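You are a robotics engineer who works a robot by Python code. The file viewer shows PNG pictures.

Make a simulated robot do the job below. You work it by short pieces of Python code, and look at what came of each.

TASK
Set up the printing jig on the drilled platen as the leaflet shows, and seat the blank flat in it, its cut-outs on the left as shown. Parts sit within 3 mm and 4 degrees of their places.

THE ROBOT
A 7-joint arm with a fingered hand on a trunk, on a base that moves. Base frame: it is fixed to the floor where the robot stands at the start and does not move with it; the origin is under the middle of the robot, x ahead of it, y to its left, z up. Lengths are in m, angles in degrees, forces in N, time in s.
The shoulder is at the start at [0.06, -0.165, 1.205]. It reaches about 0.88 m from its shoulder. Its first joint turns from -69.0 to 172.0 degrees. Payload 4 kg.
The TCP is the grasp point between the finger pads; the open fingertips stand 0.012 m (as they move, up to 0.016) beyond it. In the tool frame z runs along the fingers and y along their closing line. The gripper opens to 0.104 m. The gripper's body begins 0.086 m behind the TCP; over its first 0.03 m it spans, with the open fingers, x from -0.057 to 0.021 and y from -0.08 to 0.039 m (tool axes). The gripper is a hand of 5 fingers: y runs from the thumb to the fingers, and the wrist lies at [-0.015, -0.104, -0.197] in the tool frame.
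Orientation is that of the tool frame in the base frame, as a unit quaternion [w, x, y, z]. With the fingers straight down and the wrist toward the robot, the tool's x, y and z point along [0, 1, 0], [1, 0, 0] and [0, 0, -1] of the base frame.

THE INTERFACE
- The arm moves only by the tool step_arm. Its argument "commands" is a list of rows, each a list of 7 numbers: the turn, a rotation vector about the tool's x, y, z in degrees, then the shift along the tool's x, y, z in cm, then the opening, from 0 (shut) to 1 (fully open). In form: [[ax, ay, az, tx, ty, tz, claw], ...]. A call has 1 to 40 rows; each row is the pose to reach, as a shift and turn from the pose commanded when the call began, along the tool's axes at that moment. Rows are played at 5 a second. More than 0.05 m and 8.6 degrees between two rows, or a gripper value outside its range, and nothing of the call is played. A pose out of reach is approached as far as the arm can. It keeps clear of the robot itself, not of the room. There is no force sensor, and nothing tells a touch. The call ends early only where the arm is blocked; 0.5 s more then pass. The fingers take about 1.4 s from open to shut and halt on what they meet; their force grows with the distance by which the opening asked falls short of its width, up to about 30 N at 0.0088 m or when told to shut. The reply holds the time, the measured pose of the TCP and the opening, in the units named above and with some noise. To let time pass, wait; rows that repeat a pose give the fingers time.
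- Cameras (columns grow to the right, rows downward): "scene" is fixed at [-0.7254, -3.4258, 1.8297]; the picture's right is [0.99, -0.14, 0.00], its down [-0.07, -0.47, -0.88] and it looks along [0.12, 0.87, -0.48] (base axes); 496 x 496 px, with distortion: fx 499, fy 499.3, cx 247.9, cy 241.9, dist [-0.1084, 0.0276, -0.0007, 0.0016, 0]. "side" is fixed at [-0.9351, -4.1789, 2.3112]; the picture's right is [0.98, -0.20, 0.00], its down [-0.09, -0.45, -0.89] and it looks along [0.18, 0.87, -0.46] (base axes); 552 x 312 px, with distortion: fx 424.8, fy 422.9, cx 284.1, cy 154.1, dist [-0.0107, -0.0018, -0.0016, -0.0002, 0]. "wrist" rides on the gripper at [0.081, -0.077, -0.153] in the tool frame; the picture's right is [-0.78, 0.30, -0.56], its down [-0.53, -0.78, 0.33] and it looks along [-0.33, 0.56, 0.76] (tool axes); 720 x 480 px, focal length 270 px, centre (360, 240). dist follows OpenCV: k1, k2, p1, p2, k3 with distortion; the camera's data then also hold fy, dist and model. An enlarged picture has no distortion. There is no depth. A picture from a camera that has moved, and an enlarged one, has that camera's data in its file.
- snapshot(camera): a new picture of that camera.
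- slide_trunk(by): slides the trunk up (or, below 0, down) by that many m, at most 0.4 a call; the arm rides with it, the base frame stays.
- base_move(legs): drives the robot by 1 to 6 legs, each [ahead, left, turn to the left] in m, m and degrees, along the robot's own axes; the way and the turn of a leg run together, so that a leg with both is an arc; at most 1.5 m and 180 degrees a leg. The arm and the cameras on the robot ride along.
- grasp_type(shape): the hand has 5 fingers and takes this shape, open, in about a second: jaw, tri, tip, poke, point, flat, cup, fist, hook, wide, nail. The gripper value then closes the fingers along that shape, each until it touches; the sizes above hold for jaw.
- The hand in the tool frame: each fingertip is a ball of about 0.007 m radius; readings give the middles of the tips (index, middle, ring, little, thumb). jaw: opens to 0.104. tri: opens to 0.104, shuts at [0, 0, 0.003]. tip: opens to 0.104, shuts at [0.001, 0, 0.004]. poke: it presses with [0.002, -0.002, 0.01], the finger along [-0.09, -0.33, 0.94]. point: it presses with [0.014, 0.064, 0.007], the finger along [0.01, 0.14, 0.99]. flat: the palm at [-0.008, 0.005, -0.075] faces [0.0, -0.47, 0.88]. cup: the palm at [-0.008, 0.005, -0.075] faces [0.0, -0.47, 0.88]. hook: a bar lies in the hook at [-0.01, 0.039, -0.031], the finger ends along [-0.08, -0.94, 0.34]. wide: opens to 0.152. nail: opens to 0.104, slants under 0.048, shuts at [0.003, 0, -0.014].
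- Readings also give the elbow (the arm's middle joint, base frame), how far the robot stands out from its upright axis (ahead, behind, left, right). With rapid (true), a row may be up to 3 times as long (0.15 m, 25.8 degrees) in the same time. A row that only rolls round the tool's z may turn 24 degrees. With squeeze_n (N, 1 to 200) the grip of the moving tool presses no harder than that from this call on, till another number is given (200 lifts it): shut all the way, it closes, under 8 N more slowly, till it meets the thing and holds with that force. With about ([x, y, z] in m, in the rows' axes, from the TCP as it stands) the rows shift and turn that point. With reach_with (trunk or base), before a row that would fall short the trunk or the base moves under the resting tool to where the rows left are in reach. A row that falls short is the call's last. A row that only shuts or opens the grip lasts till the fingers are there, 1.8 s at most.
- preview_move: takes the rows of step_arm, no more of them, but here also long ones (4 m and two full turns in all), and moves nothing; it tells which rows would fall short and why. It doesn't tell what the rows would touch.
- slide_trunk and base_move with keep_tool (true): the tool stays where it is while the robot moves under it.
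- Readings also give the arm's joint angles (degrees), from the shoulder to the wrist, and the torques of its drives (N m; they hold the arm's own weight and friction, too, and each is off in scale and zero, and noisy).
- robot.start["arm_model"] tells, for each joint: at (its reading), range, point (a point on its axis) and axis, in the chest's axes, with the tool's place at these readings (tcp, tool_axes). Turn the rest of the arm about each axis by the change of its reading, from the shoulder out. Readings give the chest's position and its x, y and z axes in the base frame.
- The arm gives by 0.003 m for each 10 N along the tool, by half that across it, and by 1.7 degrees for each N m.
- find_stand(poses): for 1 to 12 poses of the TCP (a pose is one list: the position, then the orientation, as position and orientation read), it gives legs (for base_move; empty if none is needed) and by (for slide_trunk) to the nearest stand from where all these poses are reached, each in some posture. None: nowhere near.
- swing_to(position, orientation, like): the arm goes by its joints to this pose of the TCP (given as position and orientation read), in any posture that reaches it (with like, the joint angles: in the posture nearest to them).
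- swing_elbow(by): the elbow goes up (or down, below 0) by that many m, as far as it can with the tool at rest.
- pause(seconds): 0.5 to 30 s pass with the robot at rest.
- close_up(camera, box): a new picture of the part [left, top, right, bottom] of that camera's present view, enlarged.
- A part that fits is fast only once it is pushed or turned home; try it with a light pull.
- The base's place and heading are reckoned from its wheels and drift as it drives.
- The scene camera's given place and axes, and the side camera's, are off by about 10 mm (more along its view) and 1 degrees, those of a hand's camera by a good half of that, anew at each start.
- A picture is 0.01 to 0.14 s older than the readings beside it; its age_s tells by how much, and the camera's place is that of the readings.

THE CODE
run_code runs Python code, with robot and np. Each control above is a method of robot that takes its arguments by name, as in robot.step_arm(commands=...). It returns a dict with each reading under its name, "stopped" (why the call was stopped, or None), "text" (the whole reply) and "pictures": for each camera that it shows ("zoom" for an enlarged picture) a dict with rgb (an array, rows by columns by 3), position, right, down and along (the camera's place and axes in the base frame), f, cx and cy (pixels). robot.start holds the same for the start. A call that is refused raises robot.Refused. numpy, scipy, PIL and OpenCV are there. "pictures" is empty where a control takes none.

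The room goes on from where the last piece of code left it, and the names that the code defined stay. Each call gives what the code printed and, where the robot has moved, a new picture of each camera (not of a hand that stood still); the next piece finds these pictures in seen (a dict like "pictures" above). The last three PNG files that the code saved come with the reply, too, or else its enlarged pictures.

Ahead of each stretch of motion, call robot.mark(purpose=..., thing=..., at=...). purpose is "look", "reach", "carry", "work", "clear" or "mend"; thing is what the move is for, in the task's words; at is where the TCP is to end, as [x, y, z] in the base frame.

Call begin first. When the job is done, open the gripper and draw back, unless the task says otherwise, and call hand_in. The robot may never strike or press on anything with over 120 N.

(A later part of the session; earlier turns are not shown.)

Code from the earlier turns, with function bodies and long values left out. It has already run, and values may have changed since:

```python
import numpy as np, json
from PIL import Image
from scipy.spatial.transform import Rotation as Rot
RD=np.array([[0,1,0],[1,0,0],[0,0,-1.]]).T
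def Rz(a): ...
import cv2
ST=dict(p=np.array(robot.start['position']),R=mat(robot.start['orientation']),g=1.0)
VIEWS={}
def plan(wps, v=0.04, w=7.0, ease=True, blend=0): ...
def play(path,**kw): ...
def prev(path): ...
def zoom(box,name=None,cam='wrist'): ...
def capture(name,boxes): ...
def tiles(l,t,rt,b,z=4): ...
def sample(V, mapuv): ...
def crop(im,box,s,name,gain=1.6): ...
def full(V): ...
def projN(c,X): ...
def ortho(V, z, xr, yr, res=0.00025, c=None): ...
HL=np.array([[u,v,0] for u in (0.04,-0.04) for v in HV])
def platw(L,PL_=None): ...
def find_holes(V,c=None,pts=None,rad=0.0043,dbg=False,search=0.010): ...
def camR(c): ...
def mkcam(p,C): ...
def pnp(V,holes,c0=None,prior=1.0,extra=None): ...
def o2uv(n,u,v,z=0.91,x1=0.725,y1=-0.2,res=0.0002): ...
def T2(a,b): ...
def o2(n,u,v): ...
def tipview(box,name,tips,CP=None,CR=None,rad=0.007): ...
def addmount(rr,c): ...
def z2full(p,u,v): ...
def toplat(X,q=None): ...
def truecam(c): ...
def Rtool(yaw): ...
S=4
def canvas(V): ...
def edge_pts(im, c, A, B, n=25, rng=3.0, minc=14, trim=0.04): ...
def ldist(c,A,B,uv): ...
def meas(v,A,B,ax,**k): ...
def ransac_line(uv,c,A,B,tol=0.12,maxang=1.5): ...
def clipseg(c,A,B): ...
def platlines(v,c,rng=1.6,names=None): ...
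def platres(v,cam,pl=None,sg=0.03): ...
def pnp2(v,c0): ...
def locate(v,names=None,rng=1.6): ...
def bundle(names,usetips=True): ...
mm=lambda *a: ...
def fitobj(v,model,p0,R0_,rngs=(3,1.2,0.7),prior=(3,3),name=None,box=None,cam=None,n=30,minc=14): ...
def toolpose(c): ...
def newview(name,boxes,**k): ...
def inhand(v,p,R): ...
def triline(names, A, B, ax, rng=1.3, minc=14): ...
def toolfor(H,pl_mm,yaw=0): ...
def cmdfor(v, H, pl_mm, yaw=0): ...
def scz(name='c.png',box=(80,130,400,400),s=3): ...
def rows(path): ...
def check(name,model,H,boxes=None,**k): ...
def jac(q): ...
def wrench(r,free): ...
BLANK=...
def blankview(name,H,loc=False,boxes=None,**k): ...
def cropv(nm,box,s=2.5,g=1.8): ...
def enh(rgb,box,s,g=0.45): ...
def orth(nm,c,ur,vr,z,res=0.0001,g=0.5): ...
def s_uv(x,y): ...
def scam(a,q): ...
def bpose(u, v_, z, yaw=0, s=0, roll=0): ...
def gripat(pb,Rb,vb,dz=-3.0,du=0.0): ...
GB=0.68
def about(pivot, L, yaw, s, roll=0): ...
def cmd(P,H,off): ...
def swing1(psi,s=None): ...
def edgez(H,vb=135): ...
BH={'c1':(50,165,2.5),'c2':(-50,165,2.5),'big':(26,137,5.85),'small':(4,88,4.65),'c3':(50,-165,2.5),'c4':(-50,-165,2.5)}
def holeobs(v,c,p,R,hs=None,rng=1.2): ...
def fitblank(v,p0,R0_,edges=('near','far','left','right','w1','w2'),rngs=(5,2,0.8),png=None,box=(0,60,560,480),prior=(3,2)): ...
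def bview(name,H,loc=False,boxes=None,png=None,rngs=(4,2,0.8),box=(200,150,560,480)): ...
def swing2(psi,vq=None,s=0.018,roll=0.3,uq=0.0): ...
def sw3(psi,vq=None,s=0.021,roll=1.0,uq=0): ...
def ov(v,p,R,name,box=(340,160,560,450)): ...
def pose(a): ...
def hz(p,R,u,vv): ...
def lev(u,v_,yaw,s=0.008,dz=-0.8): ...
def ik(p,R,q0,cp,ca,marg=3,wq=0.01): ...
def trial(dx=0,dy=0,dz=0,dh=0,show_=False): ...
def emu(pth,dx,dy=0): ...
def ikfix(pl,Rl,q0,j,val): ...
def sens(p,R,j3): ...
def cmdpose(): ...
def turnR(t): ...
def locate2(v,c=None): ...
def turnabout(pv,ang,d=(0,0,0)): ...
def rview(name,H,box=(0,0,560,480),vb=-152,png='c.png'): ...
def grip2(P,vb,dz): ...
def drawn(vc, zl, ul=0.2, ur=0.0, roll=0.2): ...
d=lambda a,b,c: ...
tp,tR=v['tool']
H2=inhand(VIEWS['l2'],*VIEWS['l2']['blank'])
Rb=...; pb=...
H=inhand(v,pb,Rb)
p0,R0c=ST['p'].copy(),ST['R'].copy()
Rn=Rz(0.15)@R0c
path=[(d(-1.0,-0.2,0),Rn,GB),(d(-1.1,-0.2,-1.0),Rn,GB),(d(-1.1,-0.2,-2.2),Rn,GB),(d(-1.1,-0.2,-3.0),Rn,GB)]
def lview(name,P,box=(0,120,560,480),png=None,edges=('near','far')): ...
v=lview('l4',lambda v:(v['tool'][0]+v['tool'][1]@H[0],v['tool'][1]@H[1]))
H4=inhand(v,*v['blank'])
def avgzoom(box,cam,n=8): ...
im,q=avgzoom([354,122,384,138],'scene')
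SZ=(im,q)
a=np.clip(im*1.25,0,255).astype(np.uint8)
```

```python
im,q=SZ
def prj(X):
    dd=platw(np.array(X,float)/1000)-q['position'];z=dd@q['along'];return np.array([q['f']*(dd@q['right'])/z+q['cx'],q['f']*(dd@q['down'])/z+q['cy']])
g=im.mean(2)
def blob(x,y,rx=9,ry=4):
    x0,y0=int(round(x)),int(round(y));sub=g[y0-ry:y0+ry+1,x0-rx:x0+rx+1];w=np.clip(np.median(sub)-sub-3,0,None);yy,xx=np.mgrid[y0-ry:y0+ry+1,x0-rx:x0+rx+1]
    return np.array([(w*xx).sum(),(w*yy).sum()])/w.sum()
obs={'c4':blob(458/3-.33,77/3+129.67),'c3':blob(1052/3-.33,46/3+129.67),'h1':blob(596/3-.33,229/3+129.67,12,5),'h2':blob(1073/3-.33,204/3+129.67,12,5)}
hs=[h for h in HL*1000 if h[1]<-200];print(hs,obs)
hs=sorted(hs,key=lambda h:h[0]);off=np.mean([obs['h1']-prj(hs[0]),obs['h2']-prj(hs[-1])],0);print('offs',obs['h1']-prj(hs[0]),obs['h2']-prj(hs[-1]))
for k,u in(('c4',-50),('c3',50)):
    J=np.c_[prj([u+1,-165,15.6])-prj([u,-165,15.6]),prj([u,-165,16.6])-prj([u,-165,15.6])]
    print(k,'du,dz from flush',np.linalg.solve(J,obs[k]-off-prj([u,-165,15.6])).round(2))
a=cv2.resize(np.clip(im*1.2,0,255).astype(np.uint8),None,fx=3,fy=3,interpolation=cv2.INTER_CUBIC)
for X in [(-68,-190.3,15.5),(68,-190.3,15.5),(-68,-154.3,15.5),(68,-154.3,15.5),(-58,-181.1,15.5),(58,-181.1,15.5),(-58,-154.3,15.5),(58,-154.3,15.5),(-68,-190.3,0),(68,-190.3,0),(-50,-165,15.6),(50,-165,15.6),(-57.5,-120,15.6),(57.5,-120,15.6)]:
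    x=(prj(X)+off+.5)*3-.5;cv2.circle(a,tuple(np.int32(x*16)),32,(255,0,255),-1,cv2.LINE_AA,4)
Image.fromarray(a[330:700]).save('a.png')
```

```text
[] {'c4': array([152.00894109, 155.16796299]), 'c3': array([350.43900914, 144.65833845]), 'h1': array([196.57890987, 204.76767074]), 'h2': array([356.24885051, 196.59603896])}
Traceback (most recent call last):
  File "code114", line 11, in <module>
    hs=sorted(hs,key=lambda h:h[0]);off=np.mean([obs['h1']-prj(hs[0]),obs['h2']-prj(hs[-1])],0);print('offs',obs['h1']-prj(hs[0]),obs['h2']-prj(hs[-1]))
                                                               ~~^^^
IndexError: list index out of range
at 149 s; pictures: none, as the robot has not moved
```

```python
print((HL*1000).round(1).tolist())
from scipy.ndimage import map_coordinates
def edgeoff(A,B,off,ch,rng=4):
    a,b=prj(A)+off,prj(B)+off;dd=(b-a)/np.linalg.norm(b-a);n=np.array([-dd[1],dd[0]]);s=np.arange(-rng,rng,0.05)
    P=a+np.linspace(.2,.8,40)[:,None,None]*(b-a)+s[None,:,None]*n
    pr=map_coordinates(ch,[P[...,1],P[...,0]],order=3).mean(0);gr=abs(np.gradient(pr));k=gr.argmax();w=np.where(gr>gr[k]*0.5,gr,0)*(abs(s-s[k])<2)
    return n,(w*s).sum()/w.sum()
off=np.array([412/3-.33,130/3+129.67])-prj([-68,-190.3,15.5])
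sat=im[...,0]-im[...,2]
E=[((-68,-190.3,15.5),(68,-190.3,15.5),im[...,2]),((-68,-190.3,0),(68,-190.3,0),im[...,2]),((68,-190.3,0),(68,-190.3,15.5),sat),((-68,-154.3,0),(-68,-154.3,15.5),sat)]
for it in range(3):
    N=[edgeoff(A,B,off,ch) for A,B,ch in E];x=np.linalg.lstsq(np.array([n for n,_ in N]),np.array([e for _,e in N]),rcond=None)[0];off=off+x
print([round(e,2) for _,e in N])
for k,u in(('c4',-50),('c3',50)):
    J=np.c_[prj([u+1,-165,15.6])-prj([u,-165,15.6]),prj([u,-165,16.6])-prj([u,-165,15.6])]
    print(k,'du,dz from flush',np.linalg.solve(J,obs[k]-off-prj([u,-165,15.6])).round(2))
a=cv2.resize(np.clip(im*1.2,0,255).astype(np.uint8),None,fx=3,fy=3,interpolation=cv2.INTER_CUBIC)
for X in [(-68,-190.3,15.5),(68,-190.3,15.5),(-68,-154.3,15.5),(68,-154.3,15.5),(-58,-181.1,15.5),(58,-181.1,15.5),(-58,-154.3,15.5),(58,-154.3,15.5),(-68,-190.3,0),(68,-190.3,0),(-50,-165,15.6),(50,-165,15.6),(-57.5,-120,15.6),(57.5,-120,15.6)]:
    x=(prj(X)+off+.5)*3-.5;cv2.circle(a,tuple(np.int32(x*16)),32,(255,0,255),-1,cv2.LINE_AA,4)
Image.fromarray(a[330:700]).save('a.png')
```

```text
[[40.0, 200.0, 0.0], [40.0, 170.0, 0.0], [40.0, 125.0, 0.0], [40.0, 95.0, 0.0], [40.0, 0.0, 0.0], [40.0, -95.0, 0.0], [40.0, -125.0, 0.0], [40.0, -170.0, 0.0], [40.0, -200.0, 0.0], [-40.0, 200.0, 0.0], [-40.0, 170.0, 0.0], [-40.0, 125.0, 0.0], [-40.0, 95.0, 0.0], [-40.0, 0.0, 0.0], [-40.0, -95.0, 0.0], [-40.0, -125.0, 0.0], [-40.0, -170.0, 0.0], [-40.0, -200.0, 0.0]]
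[np.float64(1.24), np.float64(-1.23), np.float64(-1.02), np.float64(1.0)]
c4 du,dz from flush [-0.27  0.11]
c3 du,dz from flush [-0.23  0.38]
at 149 s; pictures: a.png
```

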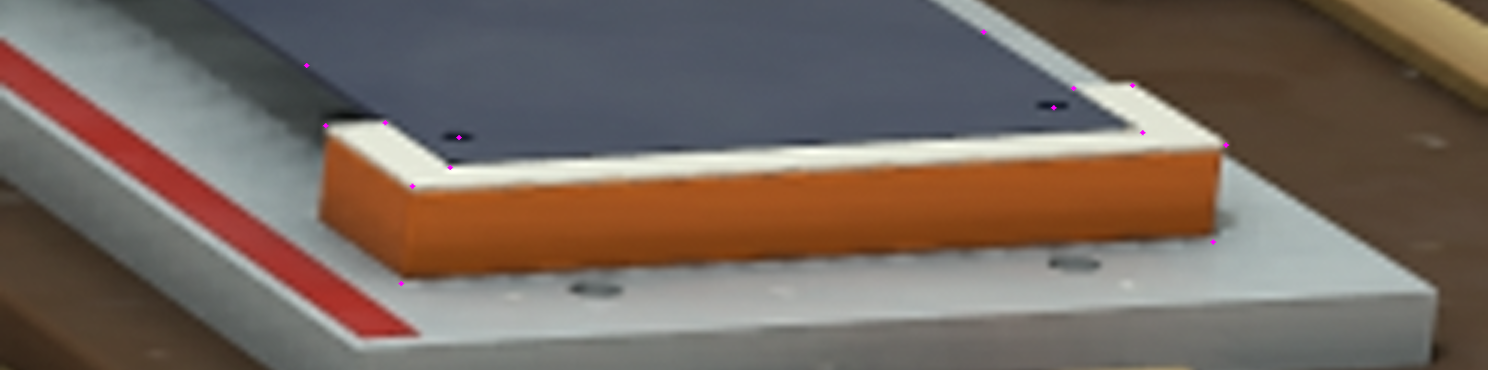

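```python
print('platen holes vs nest reference px',(obs['h1']-off-prj([-40,-200,0])).round(2),(obs['h2']-off-prj([40,-200,0])).round(2))
p0,R0c=ST['p'].copy(),ST['R'].copy()
pe=platw(mm(-80,-130,150));Re=Rz(-15)@R0c
first=[(p0,R0c,0.82)]
ST_g=ST['g'];ST['g']=0.82
rest=plan([(p0+mm(0,-1,22),R0c,0.84,0.012),(p0+mm(-8,-25,65),R0c,0.9,0.03),(pe,Re,1.0)],v=0.042)
ST['g']=ST_g
path=first+rest
print([(toplat(a[0])*1000).round(0).tolist() for a in path])
t=robot.preview_move(commands=rows(path));print(t['text'])
if 'every row is in reach' in t['text']:
    robot.mark(purpose='clear',thing='blank',at=[float(x) for x in pe])
    r=play(path)
    V=capture('f1',tiles(0,0,560,480,z=4));v=VIEWS['f1'];v['im']=canvas(V)
    q_,_=zoom([345,100,427,160],None,'scene');Image.fromarray(q_['rgb']).resize((992,992),Image.LANCZOS).save('b.png')
```

```text
platen holes vs nest reference px [-0.68 -1.93] [-0.57 -1.91]
[[-5.0, 135.0, 12.0], [-5.0, 135.0, 16.0], [-5.0, 135.0, 24.0], [-6.0, 132.0, 38.0], [-11.0, 119.0, 62.0], [-18.0, 95.0, 81.0], [-28.0, 58.0, 93.0], [-38.0, 21.0, 104.0], [-49.0, -16.0, 115.0], [-59.0, -52.0, 126.0], [-69.0, -89.0, 138.0], [-76.0, -117.0, 146.0], [-80.0, -130.0, 150.0]]
every row is in reach
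fingertips at the last pose, as now bent (base frame): [[0.621, -0.113, 1.035], [0.616, -0.13, 1.033], [0.613, -0.147, 1.036], [0.602, -0.16, 1.052], [0.496, -0.092, 1.031]]
{'stopped': None, 'clock': 153.0, 'position': [0.5558, -0.1077, 1.0315], 'orientation': [-0.007, 0.779, 0.627, 0.029], 'gripper_width': 0.1522, 'joint angles': [87.0, 60.8, -108.4, 132.7, -145.1, 80.5, -74.3], 'joint torques': [10.69, -0.02, 5.86, 1.34, -0.7, 0.21, -0.03], 'elbow': [0.3907, -0.4075, 1.3088], 'robot x, y, heading': [0.0719, -0.0062, 9.9], 'chest position': [0.0769, -0.0091, 1.3245]}
err mm [-0.9 -2.2 -1.7] deg [ 0.24 -0.01  0.04]
at 153 s; pictures: scene, wrist, side, b.png
```

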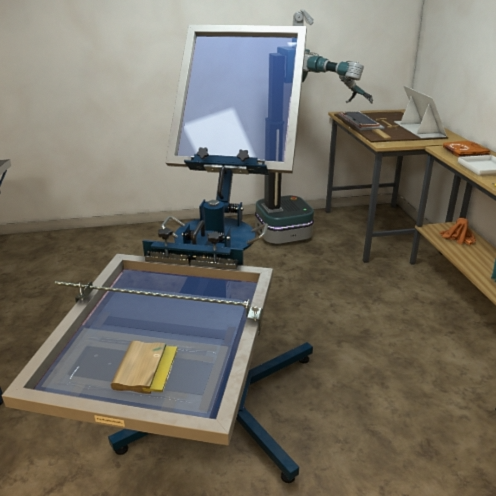

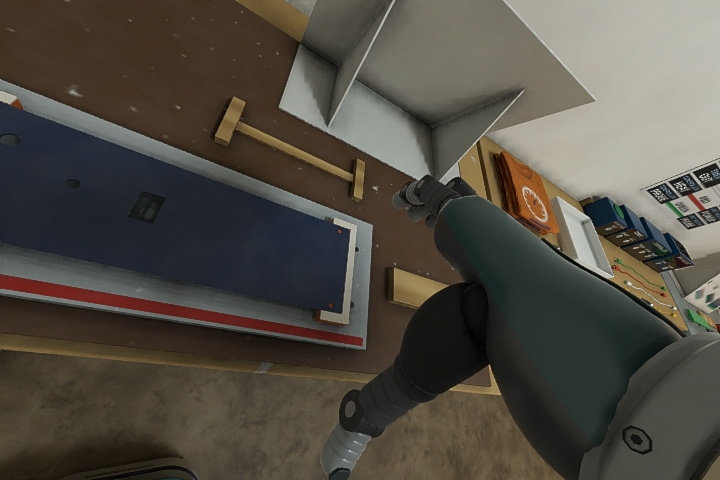

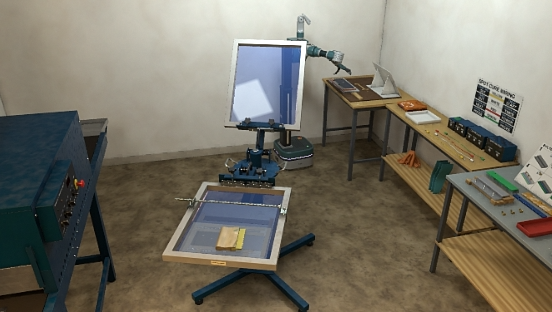

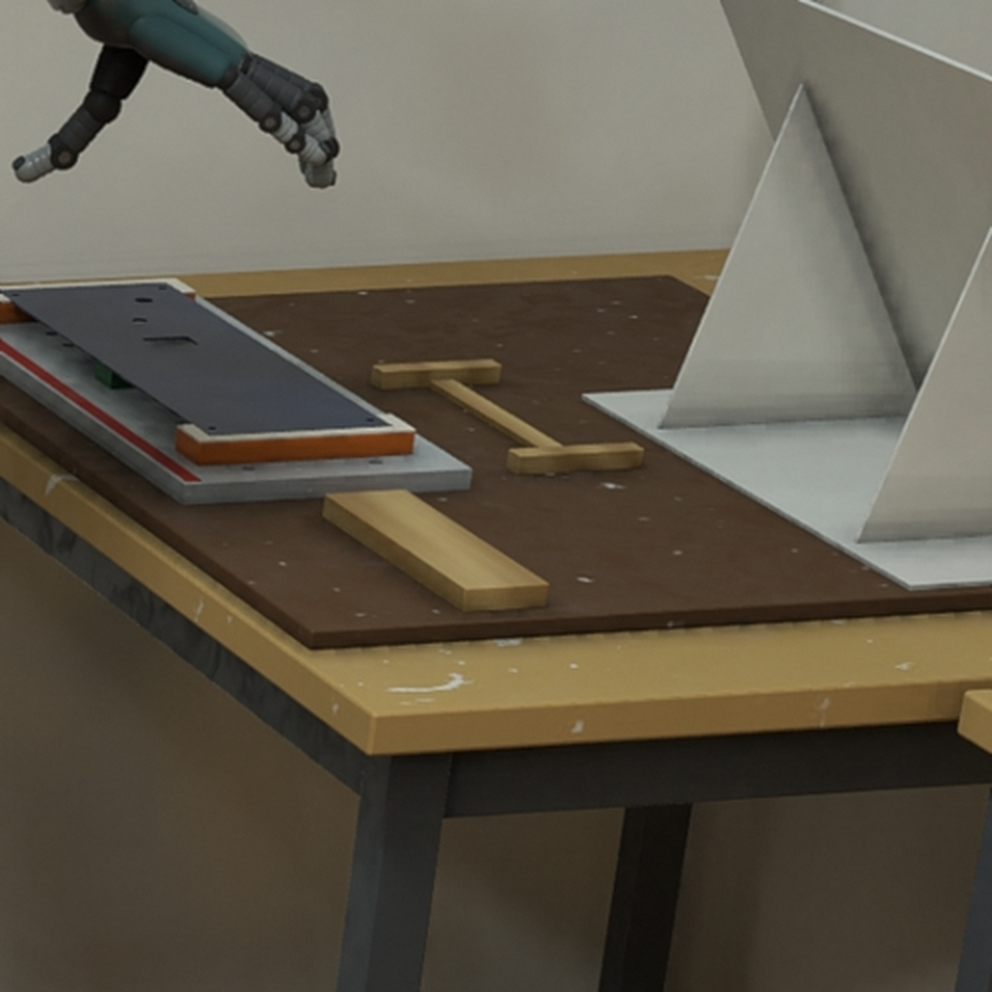

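```python
v=VIEWS['f1'];locate2(v)
pb,Rb=fitblank(v,*bpose(0,0,14,0),edges=('near','far','w1','w2'),rngs=(1.2,0.8,0.6),png=None,prior=(1.5,0.5))
print('corners',[(toplat(pb+Rb@mm(a,b,0))*1000).round(2) for a,b in[(-57.5,180),(57.5,180),(-57.5,-180),(57.5,-180)]])
i1,_=avgzoom([305,208,380,258],'wrist',4);i2,_=avgzoom([295,283,370,333],'wrist',4)
Image.fromarray(np.clip(np.hstack([i1,i2])*1.4,0,255).astype(np.uint8)).save('a.png')
i3,_=avgzoom([338,106,384,140],'scene',6);Image.fromarray(np.clip(i3*1.2,0,255).astype(np.uint8)[60:400]).resize((1488,1020),Image.BICUBIC).save('b.png')
i4,_=avgzoom([0,80,90,140],'wrist',3);Image.fromarray(np.clip(i4*1.4,0,255).astype(np.uint8)).save('c.png')
```

```text
pnp holes [8] lines {'far': (79, 0.03), 'near': (79, 3.05), 'right': (66, 0.05), 's1': (80, -0.23), 's2': (80, -0.26)} 
 shift [ 1.67  0.96  1.96 -0.    0.05 -0.15] sd [0.5  0.49 0.49 0.06 0.11 0.03] cost 558.8
pnp holes [8] lines {'far': (79, 0.01), 'near': (78, -0.03), 'right': (66, 0.01), 's1': (80, 0.01), 's2': (80, 0.02)} 
 shift [ 1.25  0.    0.71  0.05 -0.11 -0.11] sd [0.41 0.36 0.39 0.05 0.09 0.02] cost 1.1
pnp holes [8] lines {'far': (79, 0.01), 'near': (79, -0.03), 'right': (66, 0.01), 's1': (80, 0.01), 's2': (80, 0.02)} 
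 shift [ 1.25  0.    0.71  0.05 -0.11 -0.11] sd [0.41 0.36 0.39 0.05 0.09 0.02] cost 1.1
tool by camera - commanded mm [ 0.46 -1.89 -1.48] deg [ 0.24 -0.1   0.02]
fit {'near': (85, -0.04), 'far': (112, -0.02), 'w1': (23, 0.01), 'w2': (28, 0.07)} {} sd [0.29 0.21 0.7  0.12 0.26 0.06]
 centre [-5.18 -3.22 26.39] zyx [-0.01  5.47 -0.04] 
 left end [ -5.15 176.78  26.28] right end [  -5.21 -183.22   26.5 ]
corners [array([-62.39, 176.79,  31.76]), array([ 52.09, 176.77,  20.8 ]), array([ -62.45, -183.21,   31.98]), array([  52.03, -183.23,   21.02])]
at 153 s; pictures: a.png, b.png, c.png
```

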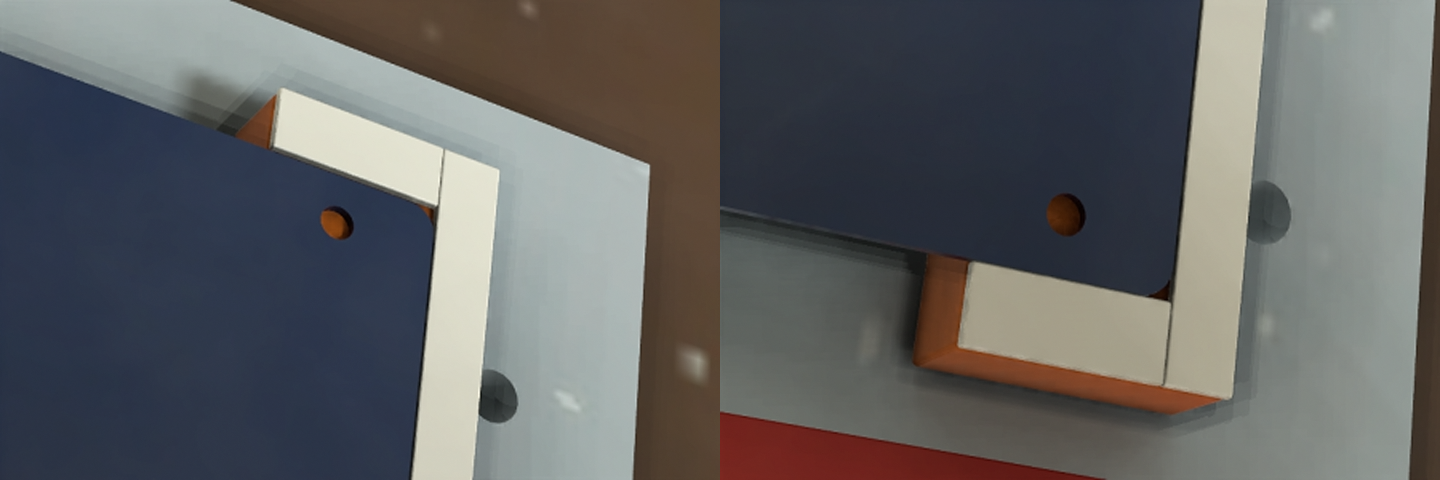

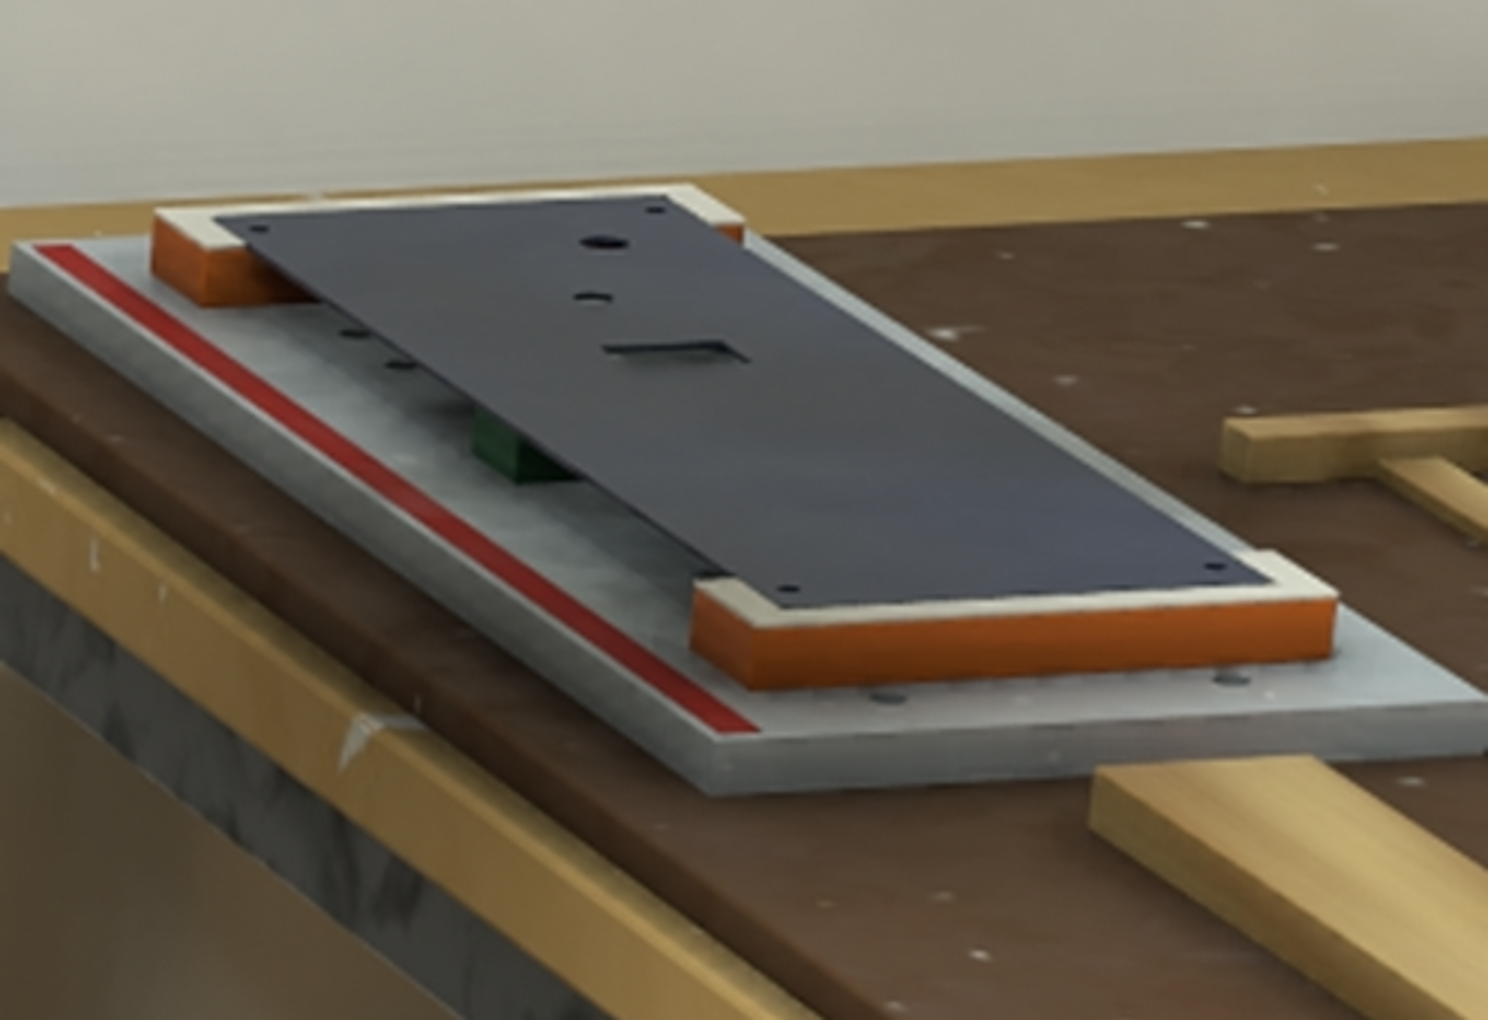

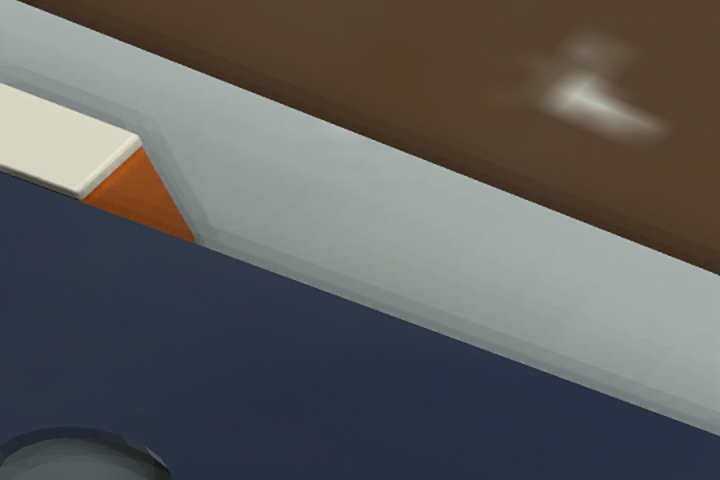

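```python
P=bpose(0,0,14,0);c=v['cam']
ho=holeobs(v,c,*P,rng=1.5);print({k:(o[2],o[3]) for k,o in ho.items()})
im=np.clip(v['im']*1.5,0,255).astype(np.uint8)
for k,(A,B) in BLANK.items():
    for t in np.linspace(0,1,70 if k in('near','far') else 14):
        X=P[0]+P[1]@((A+(B-A)*t)*[1,1,0]+mm(0,0,1.6))
        if (X-c['position'])@c['along']>0.03: cv2.circle(im,tuple(np.int32((projN(c,X)*S-.5)*16)),24,(255,0,255),-1,cv2.LINE_AA,4)
for k,(a,b,rr) in BH.items():
    for t in np.linspace(0,2*np.pi,12):
        cv2.circle(im,tuple(np.int32((projN(c,P[0]+P[1]@mm(a+rr*np.cos(t),b+rr*np.sin(t),1.6))*S-.5)*16)),16,(0,255,255),-1,cv2.LINE_AA,4)
Image.fromarray(im[80*S:360*S,0:380*S]).save('a.png')
im,q=avgzoom([338,106,384,140],'scene',10);g=im.mean(2)
ob={k:blob(x/3-.33,y/3+59.67,6,3) for k,(x,y) in{'c2':(259,229),'c1':(655,210),'c4':(788,589),'c3':(1215,566)}.items()}
res={k:ob[k]-prj([BH[k][0],BH[k][1],15.6]) for k in ob};m=np.mean(list(res.values()),0)
sc=np.linalg.norm(prj([0,0,16.6])-prj([0,0,15.6]))
print('corner holes, picture offset from a level plate, mm',{k:((x-m)/sc).round(2).tolist() for k,x in res.items()})
```

```text
{'small': (array([-0.72,  0.12]), np.float64(0.11))}
corner holes, picture offset from a level plate, mm {'c2': [0.29, 0.71], 'c1': [0.2, 0.57], 'c4': [-0.17, -0.51], 'c3': [-0.33, -0.77]}
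at 153 s; pictures: a.png
```

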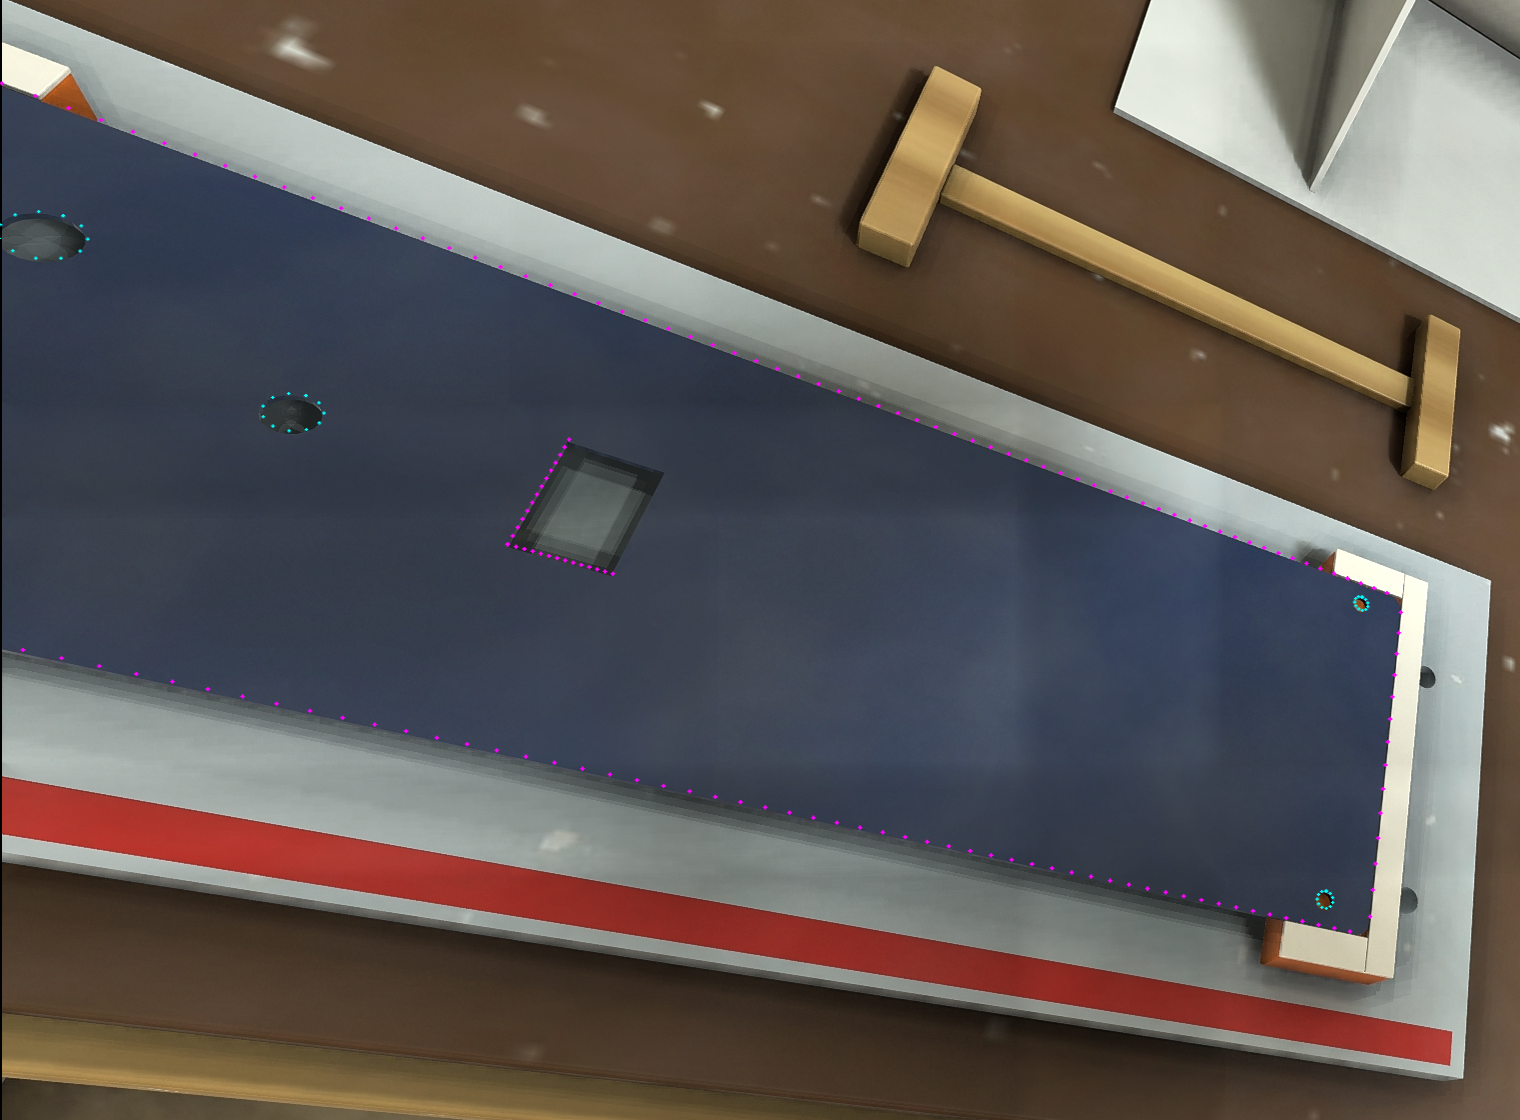

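```python
for nm,(x,y),X in[('125',(355,333),(-40,125,0)),('95',(401,365),(-40,95,0)),('-200n',(888,698),(-40,-200,0)),('-200f',(1232,679),(40,-200,0))]:
    print(nm,((blob(x/3-.33,y/3+59.67,8,3)-prj(X)-m)/sc).round(2))
```

```text
125 [1.2  0.51]
95 [1.36 0.5 ]
-200n [-1.11 -1.49]
-200f [-0.53 -1.55]
at 153 s; pictures: none, as the robot has not moved
```

Request:
hand_in()

```text
Handed in.
```

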